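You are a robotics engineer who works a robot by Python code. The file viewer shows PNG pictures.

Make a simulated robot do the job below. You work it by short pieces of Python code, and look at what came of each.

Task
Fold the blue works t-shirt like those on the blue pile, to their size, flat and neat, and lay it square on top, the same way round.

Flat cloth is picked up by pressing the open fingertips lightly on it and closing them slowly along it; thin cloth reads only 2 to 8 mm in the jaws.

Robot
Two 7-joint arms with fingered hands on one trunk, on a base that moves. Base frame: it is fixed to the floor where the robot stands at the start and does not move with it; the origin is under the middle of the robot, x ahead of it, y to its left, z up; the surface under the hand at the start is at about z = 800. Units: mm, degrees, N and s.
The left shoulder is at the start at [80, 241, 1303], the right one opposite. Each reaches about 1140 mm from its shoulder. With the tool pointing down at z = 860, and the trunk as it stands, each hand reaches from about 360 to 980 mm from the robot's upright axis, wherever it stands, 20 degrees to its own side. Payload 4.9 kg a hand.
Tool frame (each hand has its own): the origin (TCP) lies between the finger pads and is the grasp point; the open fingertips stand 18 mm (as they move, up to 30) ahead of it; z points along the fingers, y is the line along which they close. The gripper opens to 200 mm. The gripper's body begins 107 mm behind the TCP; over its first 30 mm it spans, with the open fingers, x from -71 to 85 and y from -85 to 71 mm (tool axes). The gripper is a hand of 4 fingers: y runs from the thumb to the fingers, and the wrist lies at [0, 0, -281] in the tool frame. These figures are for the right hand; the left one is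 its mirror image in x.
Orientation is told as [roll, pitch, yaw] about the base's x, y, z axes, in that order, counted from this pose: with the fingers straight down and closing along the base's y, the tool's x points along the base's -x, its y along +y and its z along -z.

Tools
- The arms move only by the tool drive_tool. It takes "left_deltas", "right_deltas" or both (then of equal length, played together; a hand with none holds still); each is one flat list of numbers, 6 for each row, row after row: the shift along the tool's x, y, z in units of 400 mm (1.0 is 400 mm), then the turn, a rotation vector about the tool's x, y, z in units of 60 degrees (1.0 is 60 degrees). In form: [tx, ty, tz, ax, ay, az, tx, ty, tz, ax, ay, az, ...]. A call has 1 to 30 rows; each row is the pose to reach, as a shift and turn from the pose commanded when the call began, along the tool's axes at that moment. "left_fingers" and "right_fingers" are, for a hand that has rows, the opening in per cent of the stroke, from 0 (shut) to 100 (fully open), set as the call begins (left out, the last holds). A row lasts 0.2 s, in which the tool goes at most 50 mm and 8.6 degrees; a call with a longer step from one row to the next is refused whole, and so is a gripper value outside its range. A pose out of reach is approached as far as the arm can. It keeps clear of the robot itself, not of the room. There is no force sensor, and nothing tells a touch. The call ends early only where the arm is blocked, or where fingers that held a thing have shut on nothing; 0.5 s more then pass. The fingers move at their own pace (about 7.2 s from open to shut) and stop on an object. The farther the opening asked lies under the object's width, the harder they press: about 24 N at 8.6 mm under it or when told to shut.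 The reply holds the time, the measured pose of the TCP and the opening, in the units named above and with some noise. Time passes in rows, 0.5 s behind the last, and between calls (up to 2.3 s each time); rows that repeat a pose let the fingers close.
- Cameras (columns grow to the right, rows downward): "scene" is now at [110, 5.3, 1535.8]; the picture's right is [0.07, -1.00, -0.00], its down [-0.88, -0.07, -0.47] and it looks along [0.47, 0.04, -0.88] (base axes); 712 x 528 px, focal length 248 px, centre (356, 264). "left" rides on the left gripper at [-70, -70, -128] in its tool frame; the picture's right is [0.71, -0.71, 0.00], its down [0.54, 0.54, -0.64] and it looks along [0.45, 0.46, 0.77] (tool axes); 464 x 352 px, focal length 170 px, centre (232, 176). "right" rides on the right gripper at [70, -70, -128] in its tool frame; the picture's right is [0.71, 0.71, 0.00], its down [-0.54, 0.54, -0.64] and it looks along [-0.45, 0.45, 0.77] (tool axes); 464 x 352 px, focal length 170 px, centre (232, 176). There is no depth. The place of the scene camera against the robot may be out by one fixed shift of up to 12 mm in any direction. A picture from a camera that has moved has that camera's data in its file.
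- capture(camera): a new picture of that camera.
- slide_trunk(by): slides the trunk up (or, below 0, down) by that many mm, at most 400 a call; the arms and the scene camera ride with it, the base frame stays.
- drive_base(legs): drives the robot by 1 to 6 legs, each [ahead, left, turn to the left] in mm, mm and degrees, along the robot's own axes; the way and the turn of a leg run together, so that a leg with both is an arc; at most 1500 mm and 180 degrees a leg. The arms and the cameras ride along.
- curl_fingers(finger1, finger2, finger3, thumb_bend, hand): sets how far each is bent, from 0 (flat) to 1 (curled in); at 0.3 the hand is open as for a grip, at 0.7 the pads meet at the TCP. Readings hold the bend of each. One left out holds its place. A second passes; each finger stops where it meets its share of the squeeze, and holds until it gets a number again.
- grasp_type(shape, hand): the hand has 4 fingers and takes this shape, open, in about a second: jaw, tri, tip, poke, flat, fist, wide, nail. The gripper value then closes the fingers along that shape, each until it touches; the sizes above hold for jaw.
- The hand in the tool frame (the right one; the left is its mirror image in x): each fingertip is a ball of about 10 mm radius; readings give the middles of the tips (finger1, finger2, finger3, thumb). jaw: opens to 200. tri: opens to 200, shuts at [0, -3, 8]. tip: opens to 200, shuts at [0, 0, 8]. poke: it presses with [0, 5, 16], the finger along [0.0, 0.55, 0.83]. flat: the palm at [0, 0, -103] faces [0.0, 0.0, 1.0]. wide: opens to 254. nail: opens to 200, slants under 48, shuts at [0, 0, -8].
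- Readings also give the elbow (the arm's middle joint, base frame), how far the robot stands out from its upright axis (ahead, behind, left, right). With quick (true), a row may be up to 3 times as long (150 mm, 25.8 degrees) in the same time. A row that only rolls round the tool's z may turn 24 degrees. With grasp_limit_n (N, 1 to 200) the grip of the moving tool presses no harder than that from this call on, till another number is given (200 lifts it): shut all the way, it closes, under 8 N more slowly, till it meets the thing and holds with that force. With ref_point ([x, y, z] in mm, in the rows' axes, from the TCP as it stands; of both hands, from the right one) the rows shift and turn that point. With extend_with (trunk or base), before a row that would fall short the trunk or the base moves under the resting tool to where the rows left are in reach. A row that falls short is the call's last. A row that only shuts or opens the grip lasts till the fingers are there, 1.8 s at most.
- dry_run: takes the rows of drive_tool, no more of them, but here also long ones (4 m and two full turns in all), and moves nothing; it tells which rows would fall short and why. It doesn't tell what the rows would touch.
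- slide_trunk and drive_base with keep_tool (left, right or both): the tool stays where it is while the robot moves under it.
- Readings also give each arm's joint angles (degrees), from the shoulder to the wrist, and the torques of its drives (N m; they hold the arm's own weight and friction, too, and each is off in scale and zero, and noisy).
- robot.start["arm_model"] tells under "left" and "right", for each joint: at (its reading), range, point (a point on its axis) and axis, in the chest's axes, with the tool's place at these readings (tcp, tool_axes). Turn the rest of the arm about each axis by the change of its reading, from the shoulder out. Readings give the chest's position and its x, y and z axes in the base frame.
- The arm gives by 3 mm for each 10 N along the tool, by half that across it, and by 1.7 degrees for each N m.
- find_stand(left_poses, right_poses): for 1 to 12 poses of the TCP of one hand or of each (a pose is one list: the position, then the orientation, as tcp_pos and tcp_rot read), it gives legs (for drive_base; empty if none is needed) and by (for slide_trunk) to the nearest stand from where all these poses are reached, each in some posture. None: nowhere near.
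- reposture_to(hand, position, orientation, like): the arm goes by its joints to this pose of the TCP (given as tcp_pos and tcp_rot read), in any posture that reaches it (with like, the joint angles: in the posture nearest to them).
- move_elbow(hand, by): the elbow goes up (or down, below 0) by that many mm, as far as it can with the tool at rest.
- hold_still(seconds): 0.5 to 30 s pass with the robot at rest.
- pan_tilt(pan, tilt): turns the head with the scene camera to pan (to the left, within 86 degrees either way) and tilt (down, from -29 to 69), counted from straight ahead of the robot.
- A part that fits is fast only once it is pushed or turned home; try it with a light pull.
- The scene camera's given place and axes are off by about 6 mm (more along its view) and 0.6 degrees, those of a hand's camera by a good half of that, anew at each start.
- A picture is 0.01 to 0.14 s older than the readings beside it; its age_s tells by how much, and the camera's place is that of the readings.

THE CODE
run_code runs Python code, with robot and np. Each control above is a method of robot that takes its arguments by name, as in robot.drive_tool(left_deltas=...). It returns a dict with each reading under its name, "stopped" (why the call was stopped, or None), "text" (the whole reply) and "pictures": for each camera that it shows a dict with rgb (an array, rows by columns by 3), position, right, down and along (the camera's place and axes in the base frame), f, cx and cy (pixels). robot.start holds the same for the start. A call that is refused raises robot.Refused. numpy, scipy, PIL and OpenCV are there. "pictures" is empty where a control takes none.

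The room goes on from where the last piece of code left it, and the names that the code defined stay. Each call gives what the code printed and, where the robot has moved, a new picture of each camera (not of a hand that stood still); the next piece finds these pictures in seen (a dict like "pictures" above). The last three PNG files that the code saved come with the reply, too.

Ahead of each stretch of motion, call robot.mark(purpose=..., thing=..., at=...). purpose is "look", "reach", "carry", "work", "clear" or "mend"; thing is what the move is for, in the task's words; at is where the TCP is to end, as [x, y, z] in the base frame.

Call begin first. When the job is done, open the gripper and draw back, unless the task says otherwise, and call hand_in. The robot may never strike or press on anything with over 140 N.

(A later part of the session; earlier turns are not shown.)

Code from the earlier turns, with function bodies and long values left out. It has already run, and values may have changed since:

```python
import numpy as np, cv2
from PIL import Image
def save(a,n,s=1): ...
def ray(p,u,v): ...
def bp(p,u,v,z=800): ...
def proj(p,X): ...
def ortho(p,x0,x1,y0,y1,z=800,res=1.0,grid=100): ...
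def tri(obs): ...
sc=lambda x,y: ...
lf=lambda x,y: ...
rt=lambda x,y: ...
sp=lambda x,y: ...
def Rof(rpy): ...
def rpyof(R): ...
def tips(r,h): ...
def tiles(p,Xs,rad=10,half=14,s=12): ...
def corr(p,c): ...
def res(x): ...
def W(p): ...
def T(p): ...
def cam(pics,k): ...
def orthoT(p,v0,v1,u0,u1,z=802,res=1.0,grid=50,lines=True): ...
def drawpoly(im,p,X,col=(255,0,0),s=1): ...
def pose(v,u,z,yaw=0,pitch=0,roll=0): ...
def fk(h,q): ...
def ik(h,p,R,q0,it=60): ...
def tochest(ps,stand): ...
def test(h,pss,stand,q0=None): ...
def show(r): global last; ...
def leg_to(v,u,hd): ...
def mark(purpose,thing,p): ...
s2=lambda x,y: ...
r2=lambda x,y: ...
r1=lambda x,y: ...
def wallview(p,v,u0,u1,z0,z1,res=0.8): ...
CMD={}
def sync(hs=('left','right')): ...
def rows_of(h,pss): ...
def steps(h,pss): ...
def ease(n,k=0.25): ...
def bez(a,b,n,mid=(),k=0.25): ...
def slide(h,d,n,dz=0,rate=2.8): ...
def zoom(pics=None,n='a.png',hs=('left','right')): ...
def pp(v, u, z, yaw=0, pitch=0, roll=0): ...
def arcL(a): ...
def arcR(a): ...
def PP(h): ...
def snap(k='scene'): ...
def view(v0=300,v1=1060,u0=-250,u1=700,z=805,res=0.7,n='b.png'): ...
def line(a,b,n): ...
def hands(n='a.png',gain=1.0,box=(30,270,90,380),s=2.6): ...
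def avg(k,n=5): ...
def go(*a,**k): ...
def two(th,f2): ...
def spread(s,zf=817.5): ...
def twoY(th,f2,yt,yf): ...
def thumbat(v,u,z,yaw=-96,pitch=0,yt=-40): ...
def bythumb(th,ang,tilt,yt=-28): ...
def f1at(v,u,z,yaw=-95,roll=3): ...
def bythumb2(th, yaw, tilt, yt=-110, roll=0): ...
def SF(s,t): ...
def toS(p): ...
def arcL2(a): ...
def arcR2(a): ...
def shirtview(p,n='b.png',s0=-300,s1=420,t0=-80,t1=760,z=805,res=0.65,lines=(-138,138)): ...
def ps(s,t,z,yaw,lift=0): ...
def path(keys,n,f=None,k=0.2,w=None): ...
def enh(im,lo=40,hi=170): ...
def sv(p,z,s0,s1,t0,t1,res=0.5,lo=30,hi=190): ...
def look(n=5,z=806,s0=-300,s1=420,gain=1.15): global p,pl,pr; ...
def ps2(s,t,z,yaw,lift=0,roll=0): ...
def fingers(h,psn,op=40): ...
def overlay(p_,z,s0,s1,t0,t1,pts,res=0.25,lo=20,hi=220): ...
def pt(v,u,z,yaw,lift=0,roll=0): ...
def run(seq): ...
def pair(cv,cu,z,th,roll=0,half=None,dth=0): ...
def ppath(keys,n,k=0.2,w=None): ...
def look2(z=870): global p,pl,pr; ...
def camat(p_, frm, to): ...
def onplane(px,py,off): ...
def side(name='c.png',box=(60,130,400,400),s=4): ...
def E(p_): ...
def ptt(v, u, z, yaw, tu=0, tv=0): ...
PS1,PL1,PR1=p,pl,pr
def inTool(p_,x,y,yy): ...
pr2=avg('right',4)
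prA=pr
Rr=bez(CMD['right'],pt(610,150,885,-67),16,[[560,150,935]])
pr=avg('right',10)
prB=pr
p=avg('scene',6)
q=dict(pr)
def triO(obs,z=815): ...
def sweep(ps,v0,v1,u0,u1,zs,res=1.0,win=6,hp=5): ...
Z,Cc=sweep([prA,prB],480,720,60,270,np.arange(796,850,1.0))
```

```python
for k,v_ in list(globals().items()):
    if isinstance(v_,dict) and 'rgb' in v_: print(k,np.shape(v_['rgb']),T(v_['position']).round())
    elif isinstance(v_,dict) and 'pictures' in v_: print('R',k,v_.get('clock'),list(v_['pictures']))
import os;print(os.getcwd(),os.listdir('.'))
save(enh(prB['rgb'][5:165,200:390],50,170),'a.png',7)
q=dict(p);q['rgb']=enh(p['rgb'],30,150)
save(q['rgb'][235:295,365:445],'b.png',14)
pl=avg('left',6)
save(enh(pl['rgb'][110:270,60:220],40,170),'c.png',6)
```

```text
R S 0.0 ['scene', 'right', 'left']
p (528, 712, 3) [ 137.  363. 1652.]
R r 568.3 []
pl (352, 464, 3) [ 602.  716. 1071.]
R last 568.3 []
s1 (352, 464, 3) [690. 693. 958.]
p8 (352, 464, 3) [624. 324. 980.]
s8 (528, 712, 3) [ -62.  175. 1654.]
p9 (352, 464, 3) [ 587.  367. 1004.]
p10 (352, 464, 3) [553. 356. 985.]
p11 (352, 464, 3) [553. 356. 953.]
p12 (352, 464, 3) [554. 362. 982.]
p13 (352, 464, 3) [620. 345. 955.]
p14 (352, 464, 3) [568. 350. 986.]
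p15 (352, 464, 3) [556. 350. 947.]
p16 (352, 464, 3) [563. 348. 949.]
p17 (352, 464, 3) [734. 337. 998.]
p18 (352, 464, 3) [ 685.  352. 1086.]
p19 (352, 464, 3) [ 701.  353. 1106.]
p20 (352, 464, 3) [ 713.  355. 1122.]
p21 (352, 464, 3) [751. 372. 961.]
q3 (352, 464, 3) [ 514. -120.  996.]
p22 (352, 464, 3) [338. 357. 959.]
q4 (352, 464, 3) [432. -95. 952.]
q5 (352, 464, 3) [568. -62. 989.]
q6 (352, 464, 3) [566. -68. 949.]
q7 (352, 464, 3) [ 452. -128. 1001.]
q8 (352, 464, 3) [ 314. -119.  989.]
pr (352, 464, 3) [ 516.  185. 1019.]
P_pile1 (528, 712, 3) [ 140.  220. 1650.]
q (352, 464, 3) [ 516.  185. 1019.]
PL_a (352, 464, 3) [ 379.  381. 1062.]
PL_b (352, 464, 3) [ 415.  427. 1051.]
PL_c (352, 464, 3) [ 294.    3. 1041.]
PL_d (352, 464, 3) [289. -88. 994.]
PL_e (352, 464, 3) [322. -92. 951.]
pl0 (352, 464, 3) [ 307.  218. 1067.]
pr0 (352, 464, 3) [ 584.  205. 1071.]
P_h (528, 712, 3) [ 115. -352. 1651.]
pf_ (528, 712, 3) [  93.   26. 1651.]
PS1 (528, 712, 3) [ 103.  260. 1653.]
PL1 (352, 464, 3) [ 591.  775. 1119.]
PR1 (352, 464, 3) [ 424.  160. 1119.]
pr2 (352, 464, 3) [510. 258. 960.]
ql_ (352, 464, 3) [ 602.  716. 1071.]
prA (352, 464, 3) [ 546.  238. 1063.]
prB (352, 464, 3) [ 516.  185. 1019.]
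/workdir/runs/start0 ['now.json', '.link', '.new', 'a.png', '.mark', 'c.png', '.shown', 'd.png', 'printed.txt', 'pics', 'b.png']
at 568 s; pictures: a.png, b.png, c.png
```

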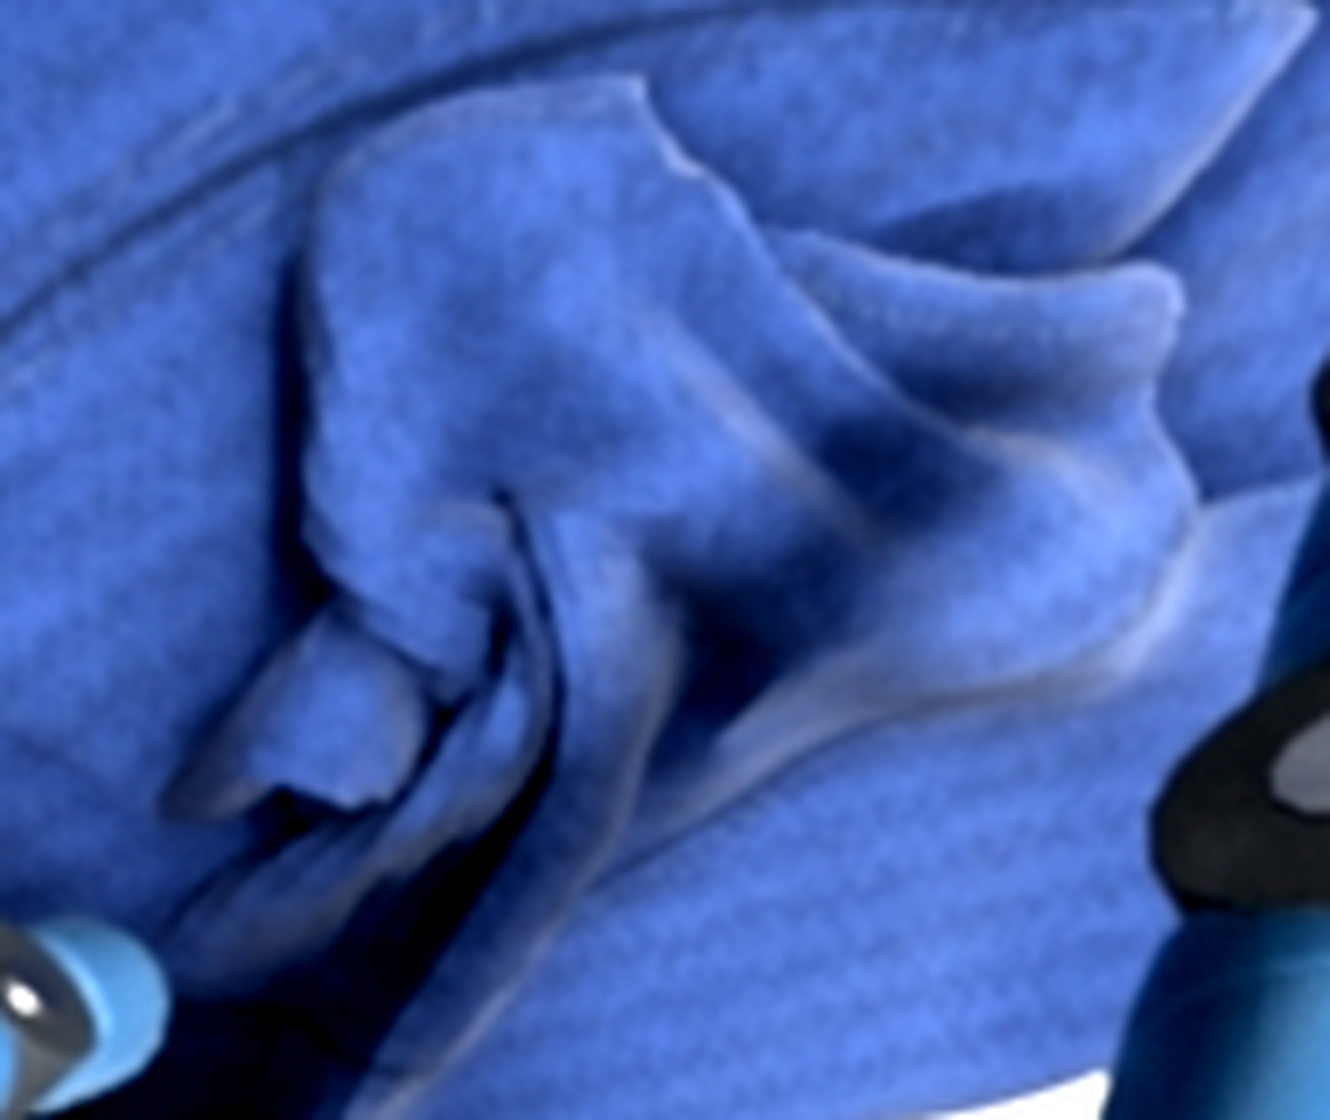

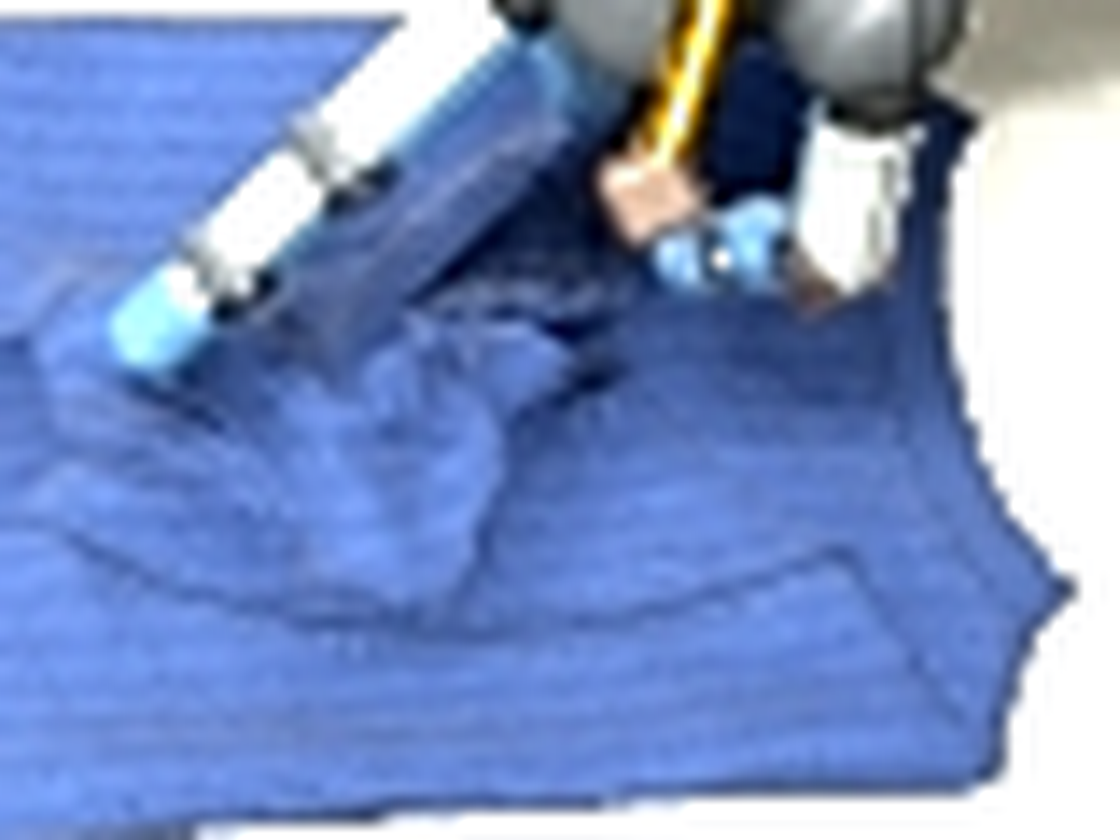

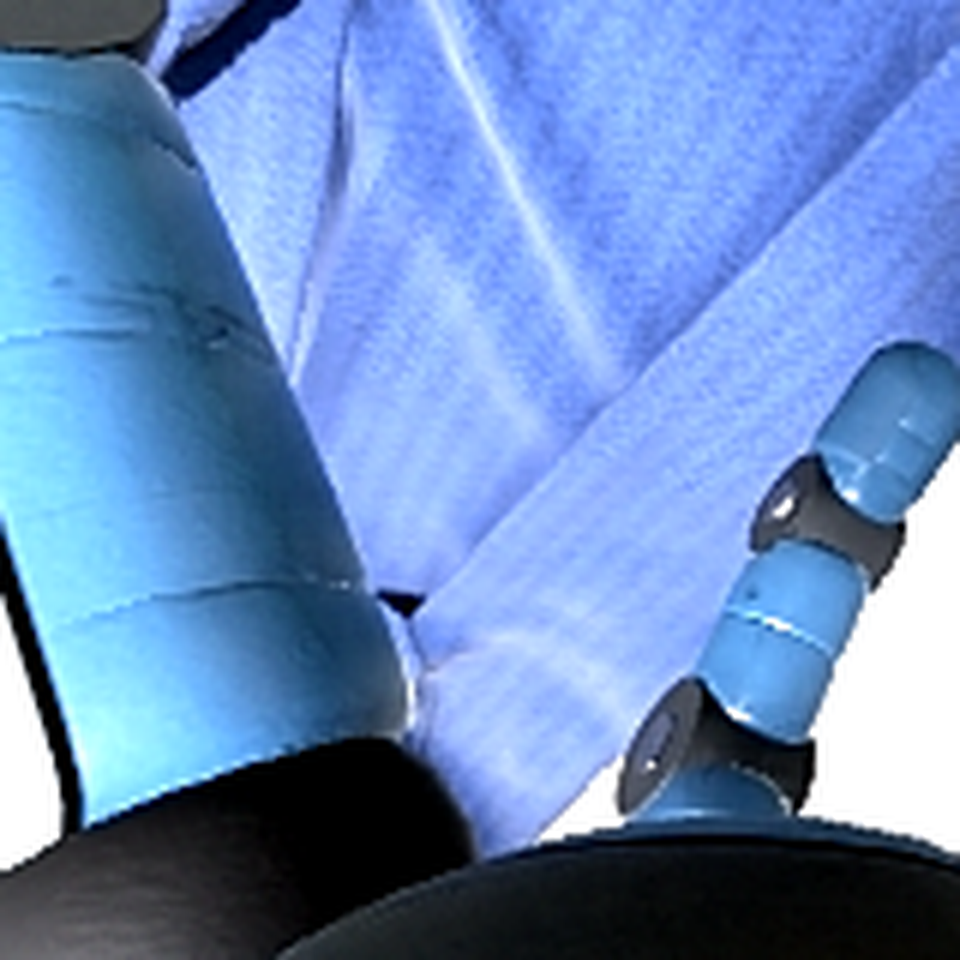

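```python
fs=sorted(os.listdir('pics'),key=lambda f:os.path.getmtime('pics/'+f));print(len(fs),fs[-40:])
save(np.hstack([enh(PR1['rgb'],20,220),enh(pr2['rgb'],20,220)]),'a.png',2)
```

```text
3040 ['831_left.png', '313_right.png', '841_scene.json', '008_right.png', '161_left.json', '1308_scene.json', '1328_left.png', '913_scene.png', '768_right.json', '134_left.json', '257_scene.json', '883_left.json', '631_left.png', '555_scene.png', '1306_scene.png', '608_right.json', '951_scene.json', '077_left.json', '605_left.json', '082_scene.json', '724_right.png', '505_right.json', '534_right.json', '792_left.png', '816_right.json', '1309_scene.json', '1208_right.png', '045_right.png', '212_right.png', '363_scene.json', '1387_right.json', '1074_scene.json', '636_right.png', '389_scene.png', '084_left.png', '1410_right.png', '1060_left.json', '933_scene.png', '501_left.png', '961_scene.json']
at 568 s; pictures: a.png
```

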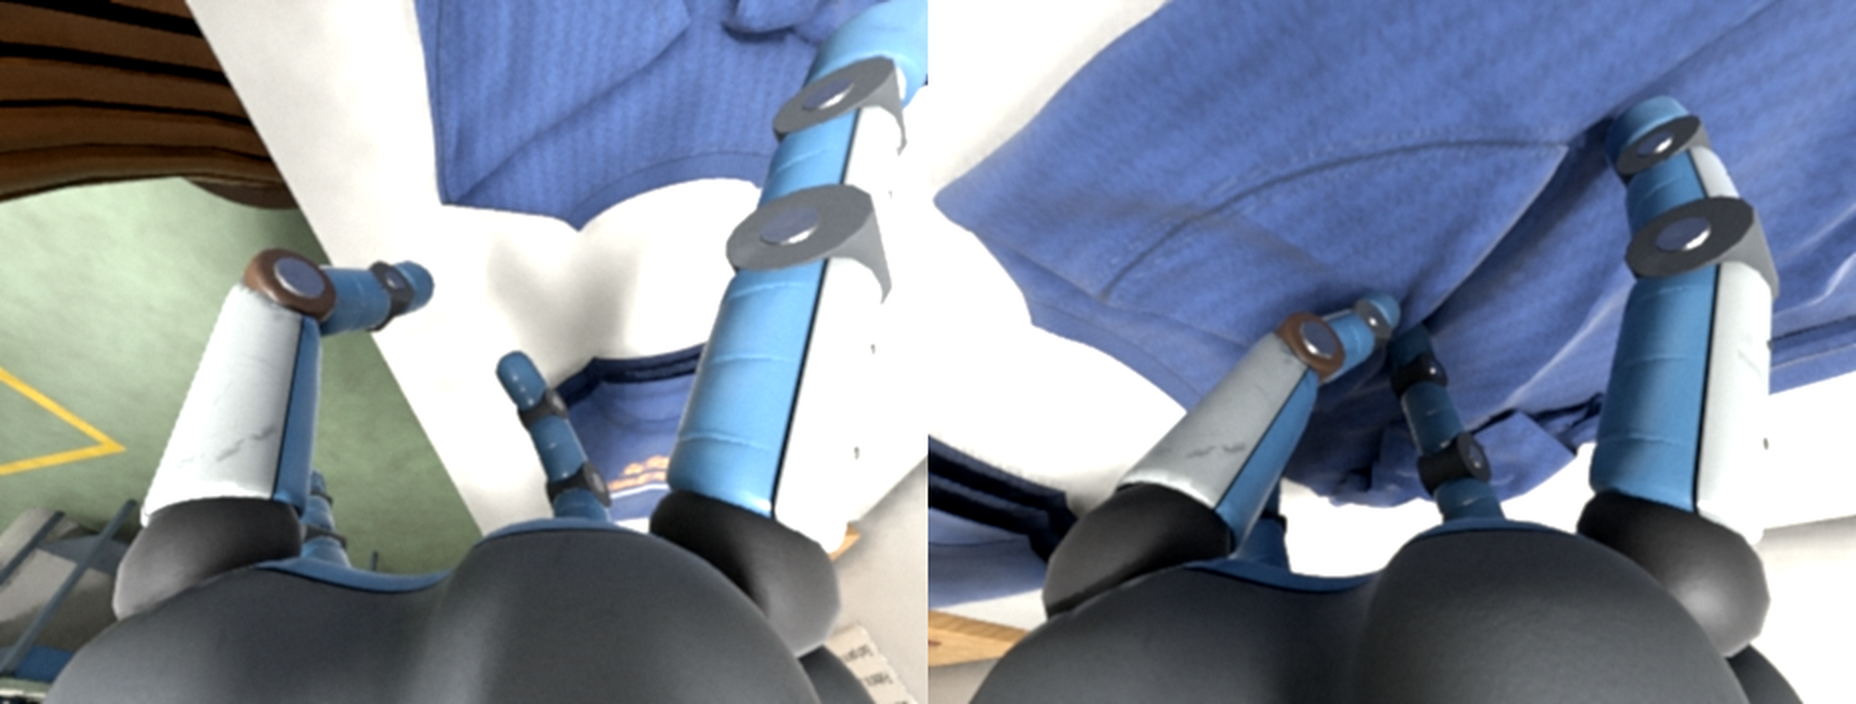

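```python
fs=sorted([f for f in os.listdir('pics') if f.endswith('png')],key=lambda f:int(f.split('_')[0]))
# keep only pictures that differ from the one before of the same camera
def distinct(cam,n):
    out=[];prev=None
    for f in fs[::-1]:
        if cam not in f: continue
        a=np.asarray(Image.open('pics/'+f).convert('RGB')).astype(float);s=cv2.GaussianBlur(a,(0,0),2)
        if prev is None or np.abs(s-prev).mean()>2.0: out.append((f,a));prev=s
        if len(out)>=n:break
    return out[::-1]
D=distinct('right',14);print([d[0] for d in D])
ims=[enh(d[1],20,220) for d in D[:12]]
save(np.vstack([np.hstack(ims[i*4:i*4+4]) for i in range(3)]),'a.png')
D2=distinct('scene',14);print([d[0] for d in D2])
ims=[enh(d[1][170:340,230:480],5,200) for d in D2[:12]]
save(np.vstack([np.hstack(ims[i*4:i*4+4]) for i in range(3)]),'b.png',1.9)
```

```text
['1440_right.png', '1441_right.png', '1442_right.png', '1443_right.png', '1444_right.png', '1446_right.png', '1447_right.png', '1448_right.png', '1449_right.png', '1452_right.png', '1453_right.png', '1454_right.png', '1455_right.png', '1462_right.png']
['1243_scene.png', '1266_scene.png', '1277_scene.png', '1296_scene.png', '1311_scene.png', '1324_scene.png', '1337_scene.png', '1353_scene.png', '1367_scene.png', '1380_scene.png', '1387_scene.png', '1400_scene.png', '1426_scene.png', '1462_scene.png']
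at 568 s; pictures: a.png, b.png
```

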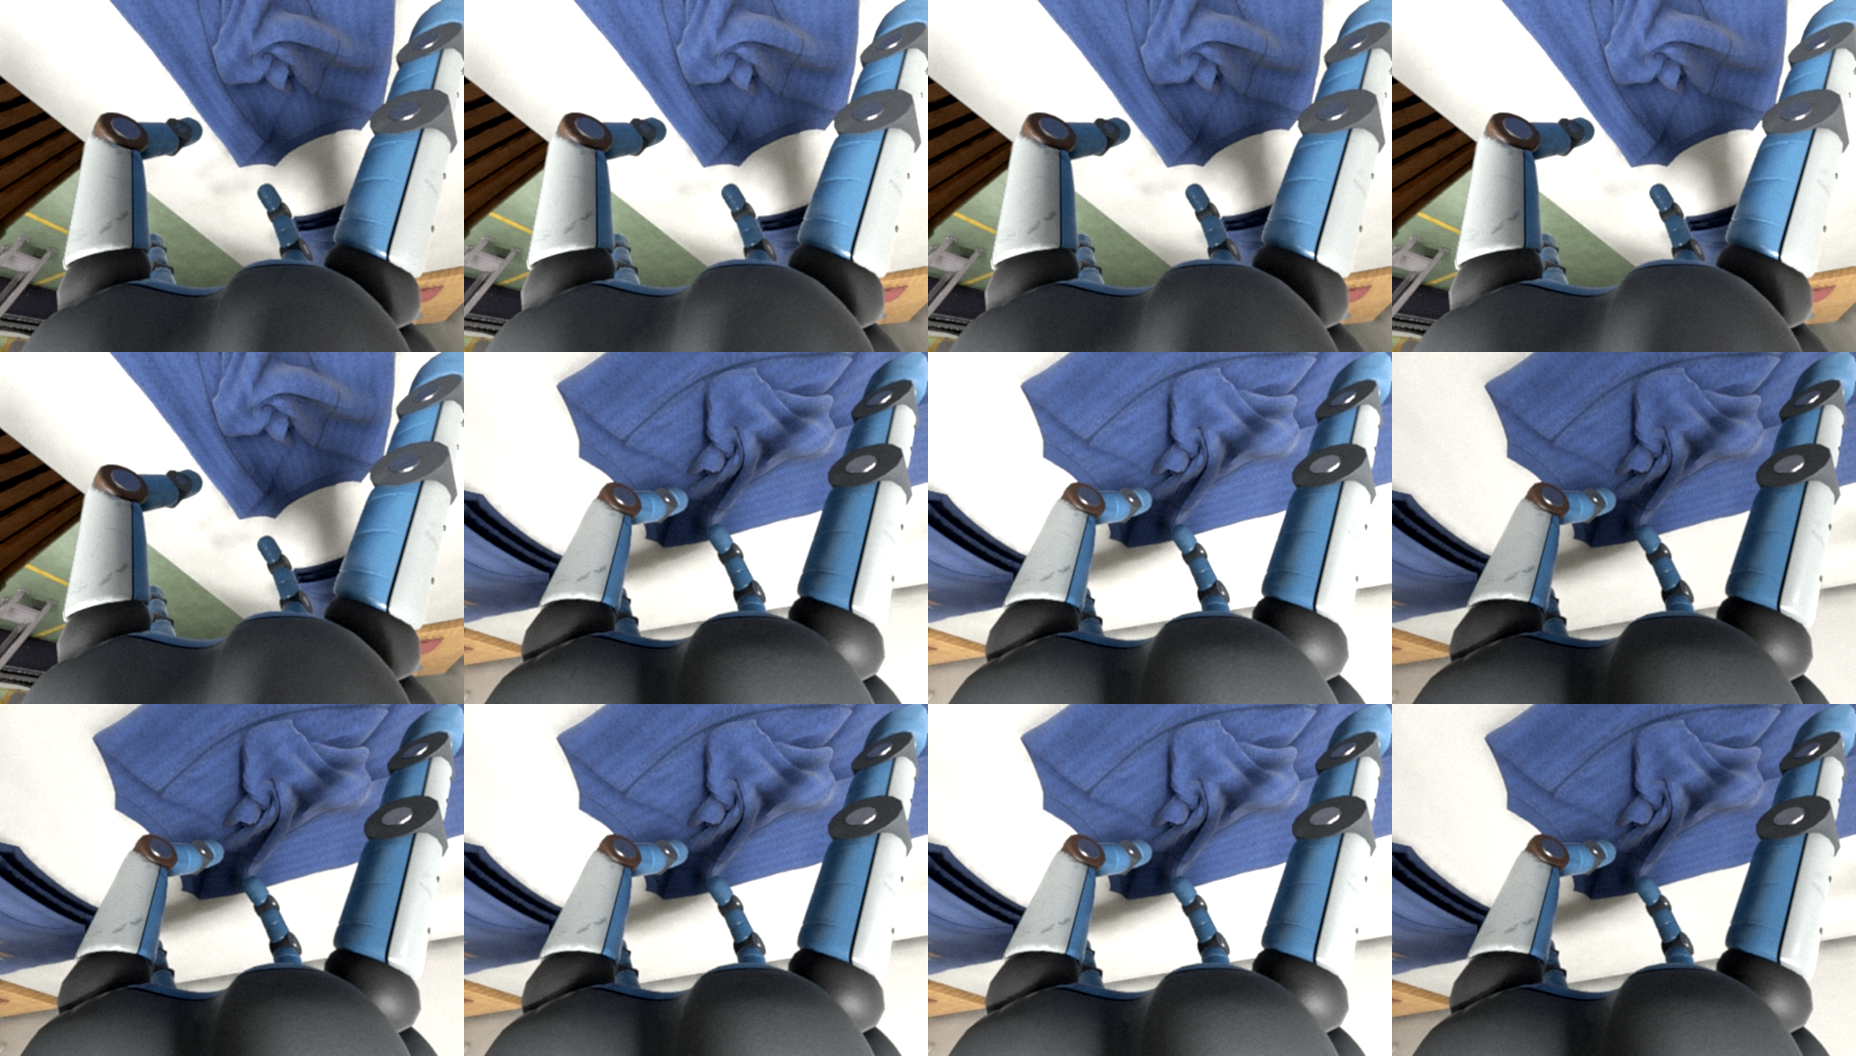

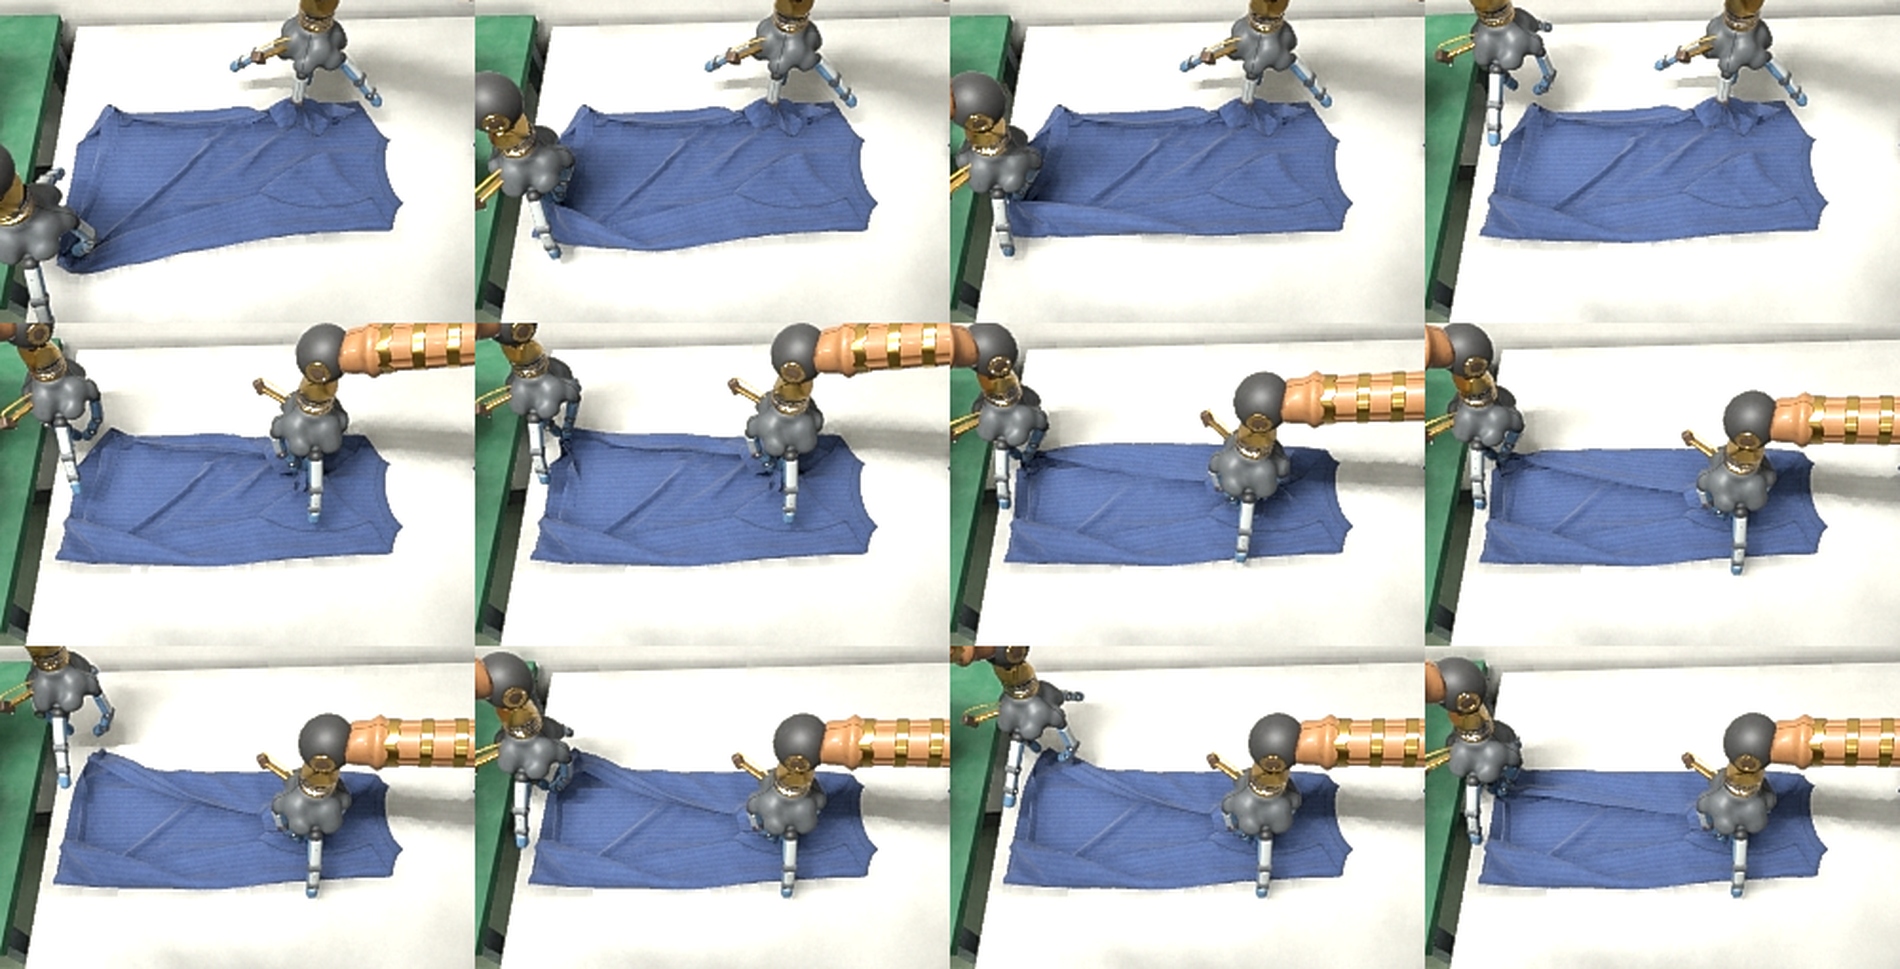

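```python
def rd(f): return np.asarray(Image.open('pics/'+f).convert('RGB')).astype(float)
Rf=[f for f in fs if 'right' in f and 1150<int(f.split('_')[0])<1430]
grp=[];prev=None
for f in Rf:
    a=rd(f);s=cv2.GaussianBlur(a/a.mean(),(0,0),3)
    if prev is None or np.abs(s-prev).mean()>0.07: grp.append([]);prev=s
    grp[-1].append(f)
print([(g[0],len(g)) for g in grp])
ims=[enh(np.mean([rd(f) for f in g],0),20,200)[0:260,100:420] for g in grp[-12:]]
while len(ims)<12: ims.append(ims[0]*0)
save(np.vstack([np.hstack(ims[i*4:i*4+4]) for i in range(3)]),'a.png',1.5)
Sf=[f for f in fs if 'scene' in f and 1290<int(f.split('_')[0])<1298]
save(enh(np.mean([rd(f) for f in Sf],0)[205:275,355:445],30,170),'b.png',12)
```

```text
[('1156_right.png', 4), ('1169_right.png', 4), ('1179_right.png', 5), ('1192_right.png', 5), ('1207_right.png', 5), ('1227_right.png', 1), ('1239_right.png', 13), ('1303_right.png', 5), ('1329_right.png', 4), ('1345_right.png', 8), ('1408_right.png', 5)]
at 568 s; pictures: a.png, b.png
```

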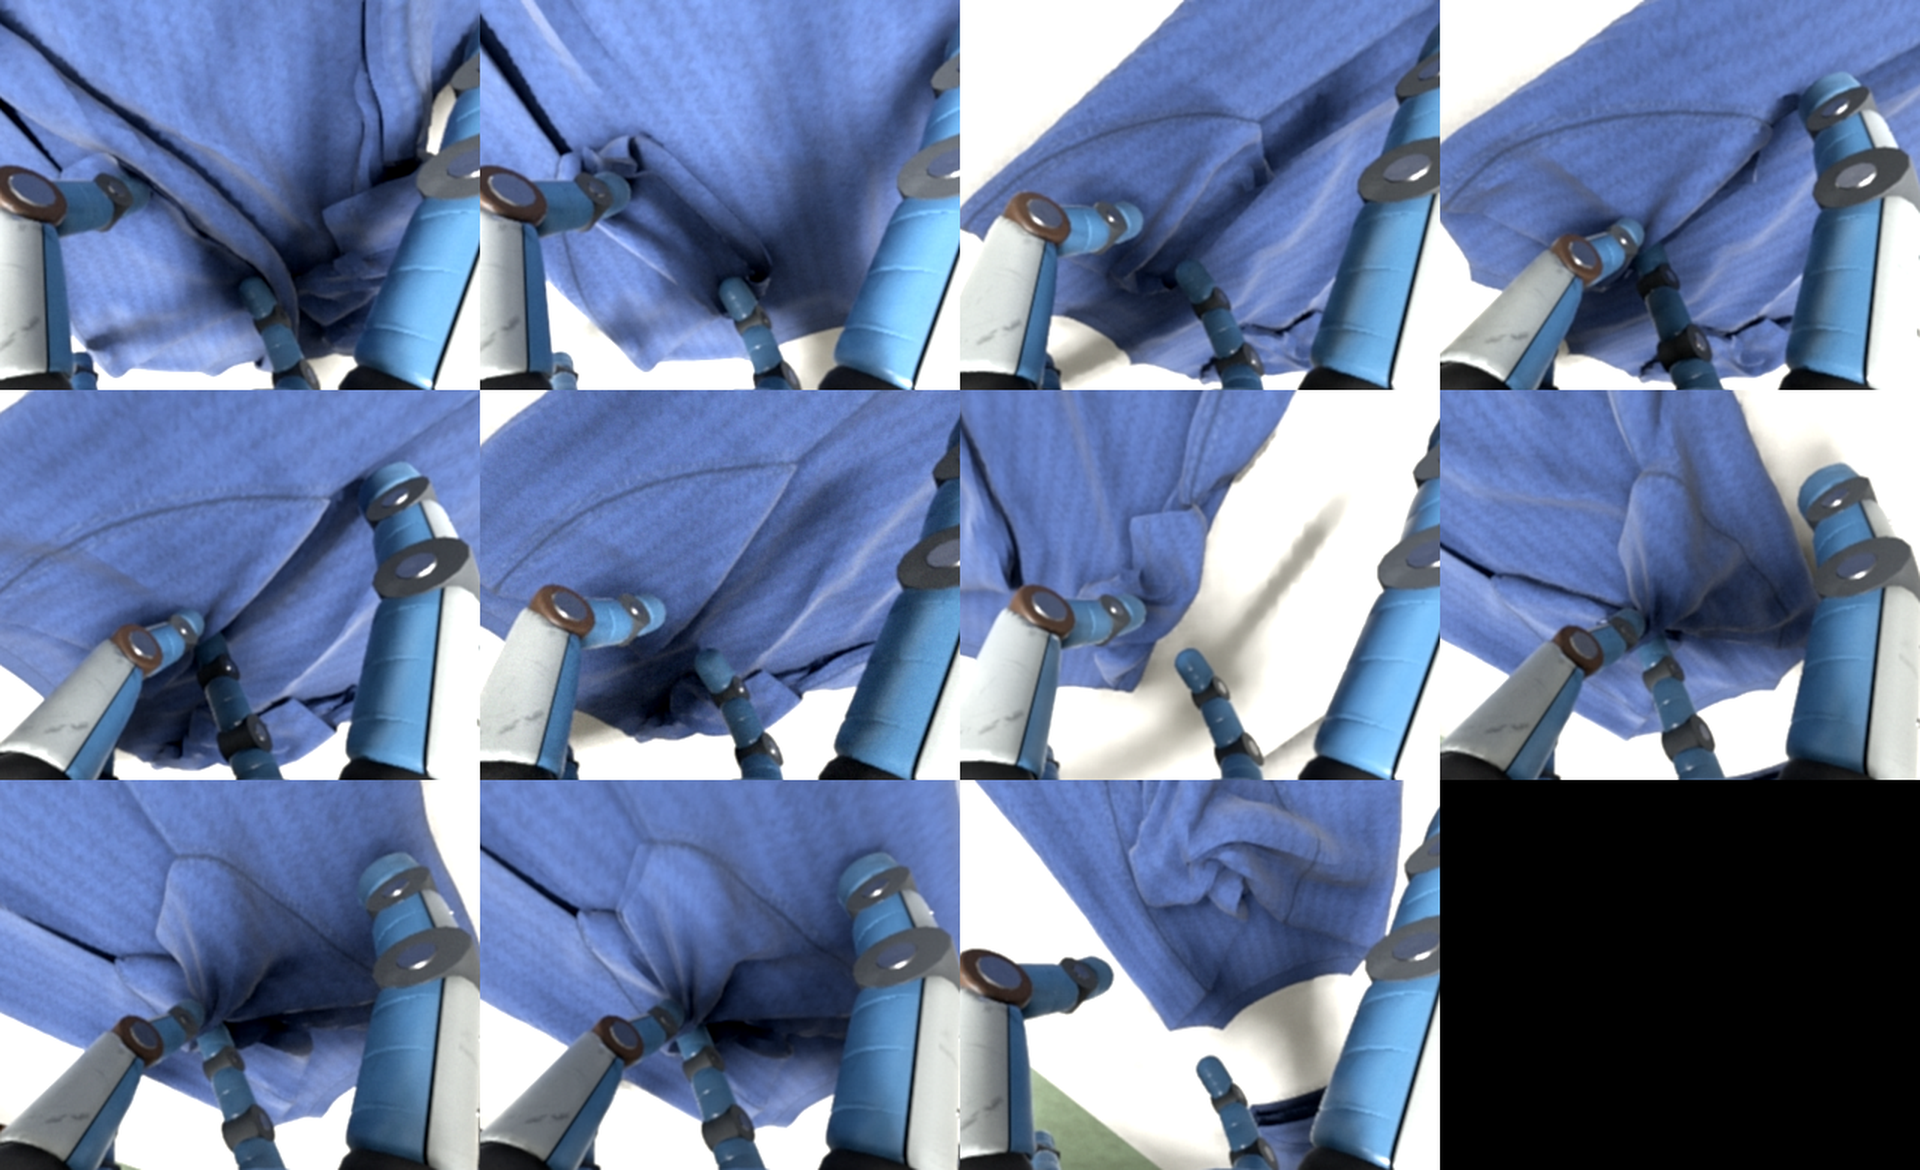

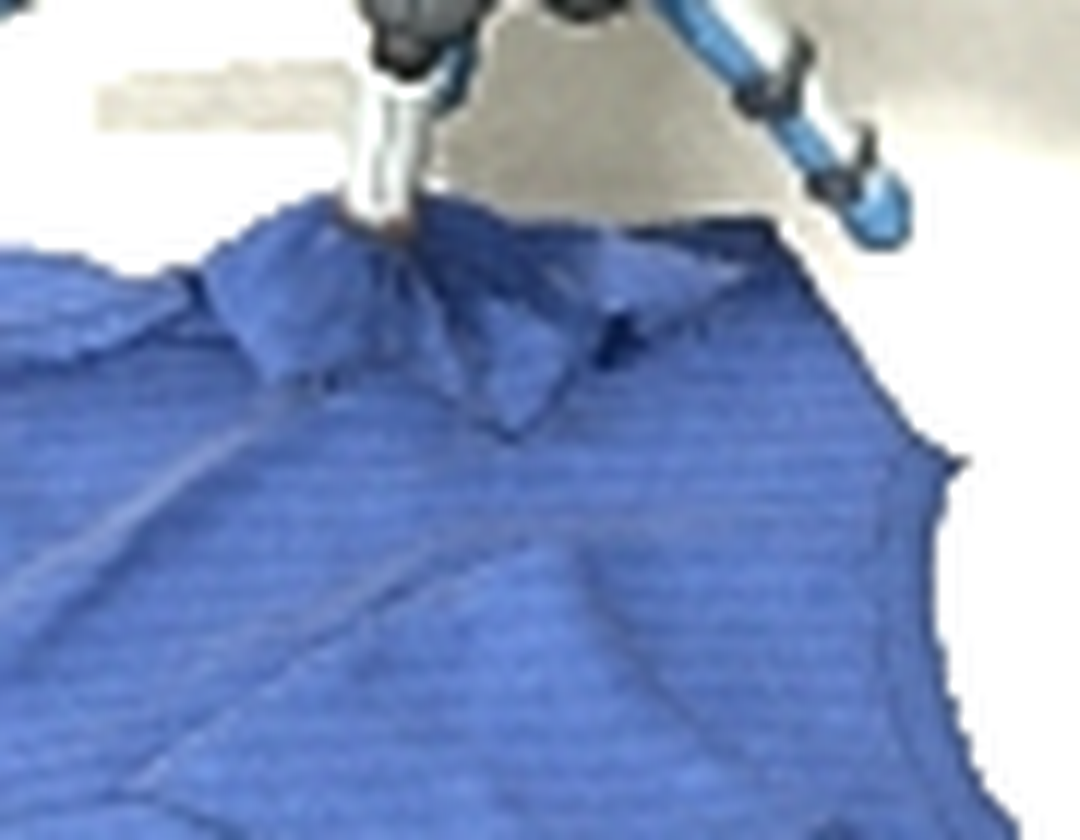

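```python
mark('mend','tip of the far sleeve',[582,157,852])
Rr=path([[610,150,885,-67],[595,152,888,16],[582,157,853,98]],24,f=pt,k=0.12)
print(steps('right',Rr))
go(Rr=Rr,dry=True)
if steps('right',Rr)[1]<8.55:
    r=go(Rr=Rr,rf=26)
    pr=avg('right',10);prC=pr
    save(enh(pr['rgb'],10,200),'a.png',3)
    q=dict(pr);q['rgb']=enh(pr['rgb'],20,200)
    save(orthoT(q,480,700,80,300,z=825,res=0.25),'b.png')
```

```text
(np.float64(4.8), np.float64(7.7))
[(np.float64(4.8), np.float64(7.7))]
every row is in reach
right fingertips at the last pose, as now bent (base frame): [[562.0, -216.0, 871.0], [571.0, -69.0, 852.0], [634.0, 65.0, 873.0], [624.0, -83.0, 852.0]]
t 573.6 stopped None base [ 22. 370.] -6.2 chest z 1416.5
  left [659.8 640.3 942.6] [-2.000e-01  1.000e-01  1.721e+02] w 37.1 q [58, 94, -119, 110, 83, -61, -38]
  right [581.9 155.7 860.1] [ 0.   0.1 97.8] w 26.1 q [33, 92, -130, 108, 78, -52, -115]
   left err [-0.2  0.3 -0.4] tips [-0.5, 28.1, 8.3] [-0.1, -28.2, 8.5] tau [-1.22, 29.67, 15.35, 3.65, -0.02, -0.37, -0.38]
   right err [-0.1 -1.3 -0.9] tips [0.2, 21.6, 8.2] [0.3, -23.2, 7.7] tau [1.28, 28.16, 12.56, -1.16, -0.05, 0.14, 0.02]
at 574 s; pictures: scene, right, a.png, b.png
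```

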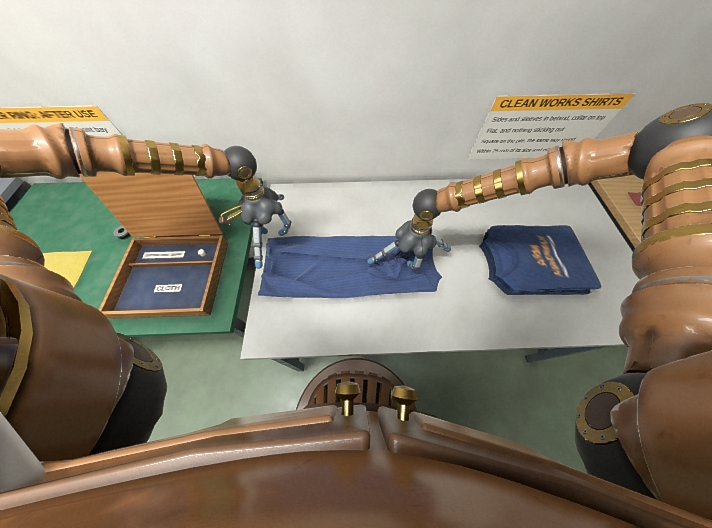

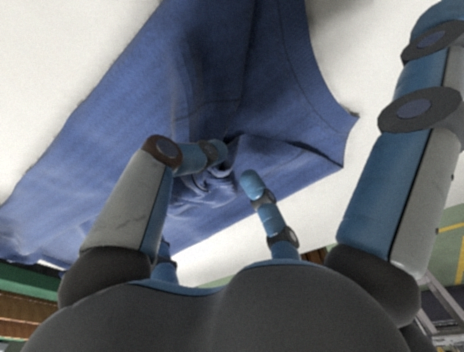

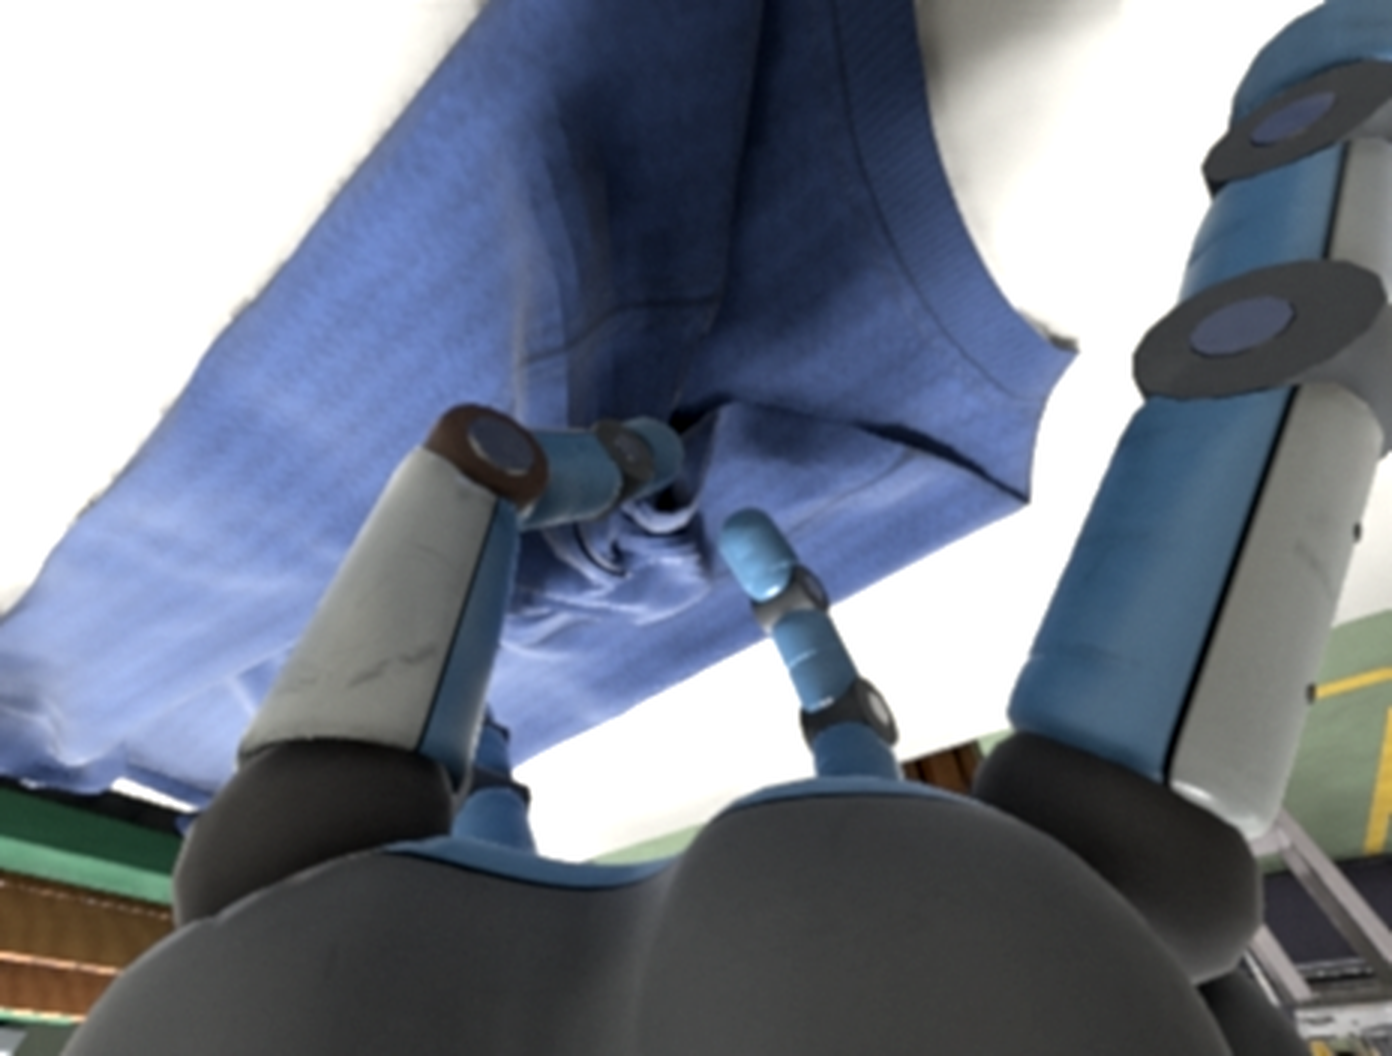

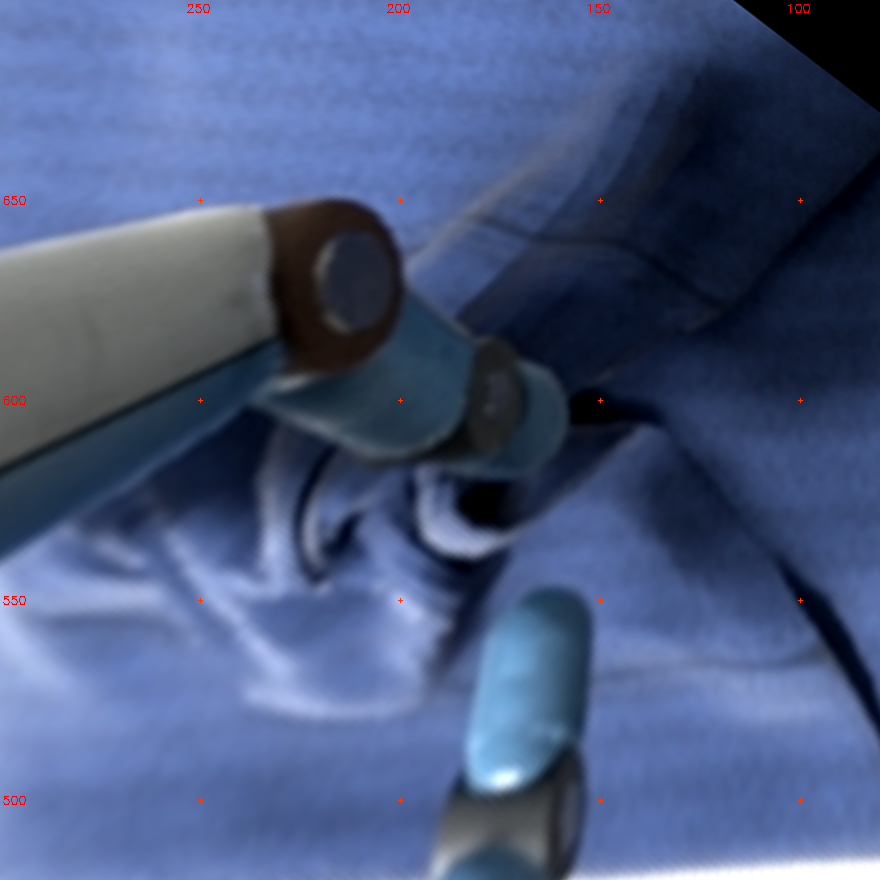

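```python
mark('mend','tip of the far sleeve',[580,158,825])
r=go(Rr=path([[582,157,853,98],[580,158,825,98]],4,f=pt))
r=go(Rr=[CMD['right']]*3,rf=0)
mark('mend','far sleeve',[568,112,880])
r=go(Rr=path([[580,158,825,98],[574,135,845,75],[568,112,880,38]],10,f=pt))
pr=avg('right',5);p=avg('scene',5)
save(enh(pr['rgb'],10,200),'a.png',3)
save(enh(p['rgb'][190:310,340:480],10,170),'b.png',9)
```

```text
t 574.7 stopped None base [ 22. 370.] -6.2 chest z 1416.3
  left [659.8 640.3 942.5] [-2.000e-01  1.000e-01  1.721e+02] w 37.1 q [58, 94, -119, 110, 83, -61, -38]
  right [579.7 156.5 832.4] [ 0.   0.1 97.8] w 26.1 q [34, 87, -129, 106, 74, -54, -116]
   left err [-0.2  0.3 -0.5] tips [-0.5, 28.1, 8.3] [-0.1, -28.2, 8.5] tau [-0.61, 29.83, 15.64, 4.06, -0.02, -0.33, -0.44]
   right err [-0.3 -1.5 -0.6] tips [0.2, 21.6, 8.2] [0.3, -23.2, 7.7] tau [0.46, 27.84, 13.39, 0.15, -0.14, 0.25, 0.01]
t 577.4 stopped None base [ 22. 370.] -6.2 chest z 1416.3
  left [659.8 640.3 942.7] [-2.000e-01  1.000e-01  1.722e+02] w 37.1 q [58, 94, -119, 110, 83, -61, -38]
  right [579.8 156.2 832.7] [ 0.   0.1 97.8] w 0.0 q [34, 87, -129, 106, 74, -54, -116]
   left err [-0.2  0.3 -0.3] tips [-0.5, 28.1, 8.3] [-0.1, -28.2, 8.5] tau [-0.36, 30.15, 16.04, 4.64, 0.0, -0.35, -0.45]
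   right err [-0.2 -1.8 -0.3] tips [-1.8, 7.7, 12.1] [-0.2, -9.8, 11.2] tau [0.31, 28.16, 13.39, 0.41, -0.07, 0.04, 0.02]
Traceback (most recent call last):
  File "code204", line 5, in <module>
    r=go(Rr=path([[580,158,825,98],[574,135,845,75],[568,112,880,38]],10,f=pt))
  File "code33", line 6, in go
    r=_go(*a,**k)
  File "code13", line 20, in go
    r=robot.drive_tool(**a,**kw)
Refused: row 8 steps farther than a row can; nothing moved
at 577 s; pictures: scene, right
```

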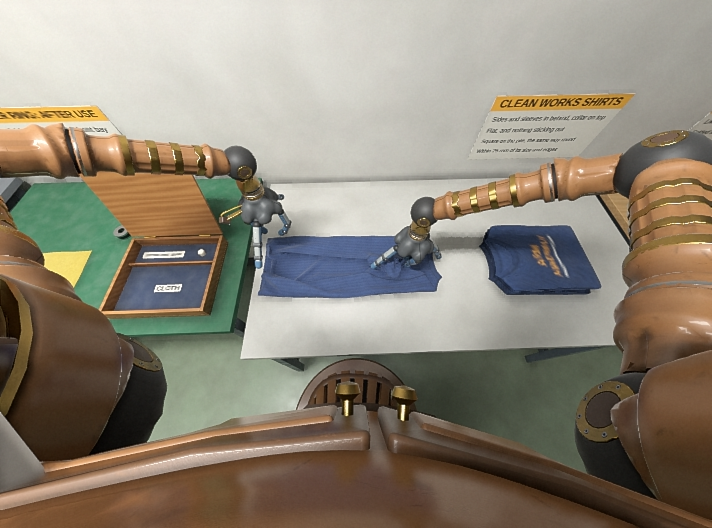

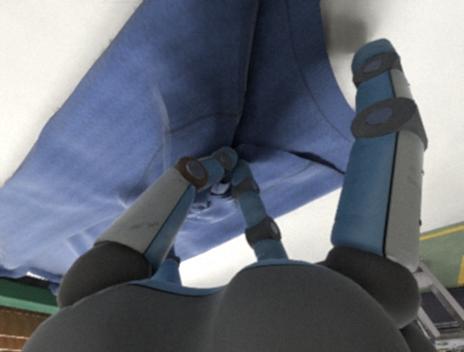

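```python
r=go(Rr=path([[580,158,825,98],[575,138,850,80],[568,115,880,48]],11,f=pt))
pr=avg('right',5);p=avg('scene',5)
save(enh(pr['rgb'],10,200),'a.png',3)
save(enh(p['rgb'][190:310,340:480],10,170),'b.png',9)
```

```text
t 580.0 stopped None base [ 22. 370.] -6.2 chest z 1416.5
  left [659.7 640.  942.8] [-2.000e-01  1.000e-01  1.722e+02] w 37.1 q [58, 94, -119, 110, 83, -61, -39]
  right [567.7 113.7 887.1] [ 0.1 -0.3 48.1] w 0.0 q [44, 88, -123, 112, 74, -60, -71]
   left err [-0.3  0.  -0.2] tips [-0.5, 28.1, 8.3] [-0.1, -28.2, 8.5] tau [-1.27, 29.67, 15.81, 3.72, 0.02, -0.38, -0.39]
   right err [-0.3 -1.3 -0.9] tips [-1.8, 7.7, 12.1] [-0.2, -9.8, 11.2] tau [0.62, 25.95, 13.63, 0.64, -0.05, -0.09, -0.08]
at 580 s; pictures: scene, right, a.png, b.png
```

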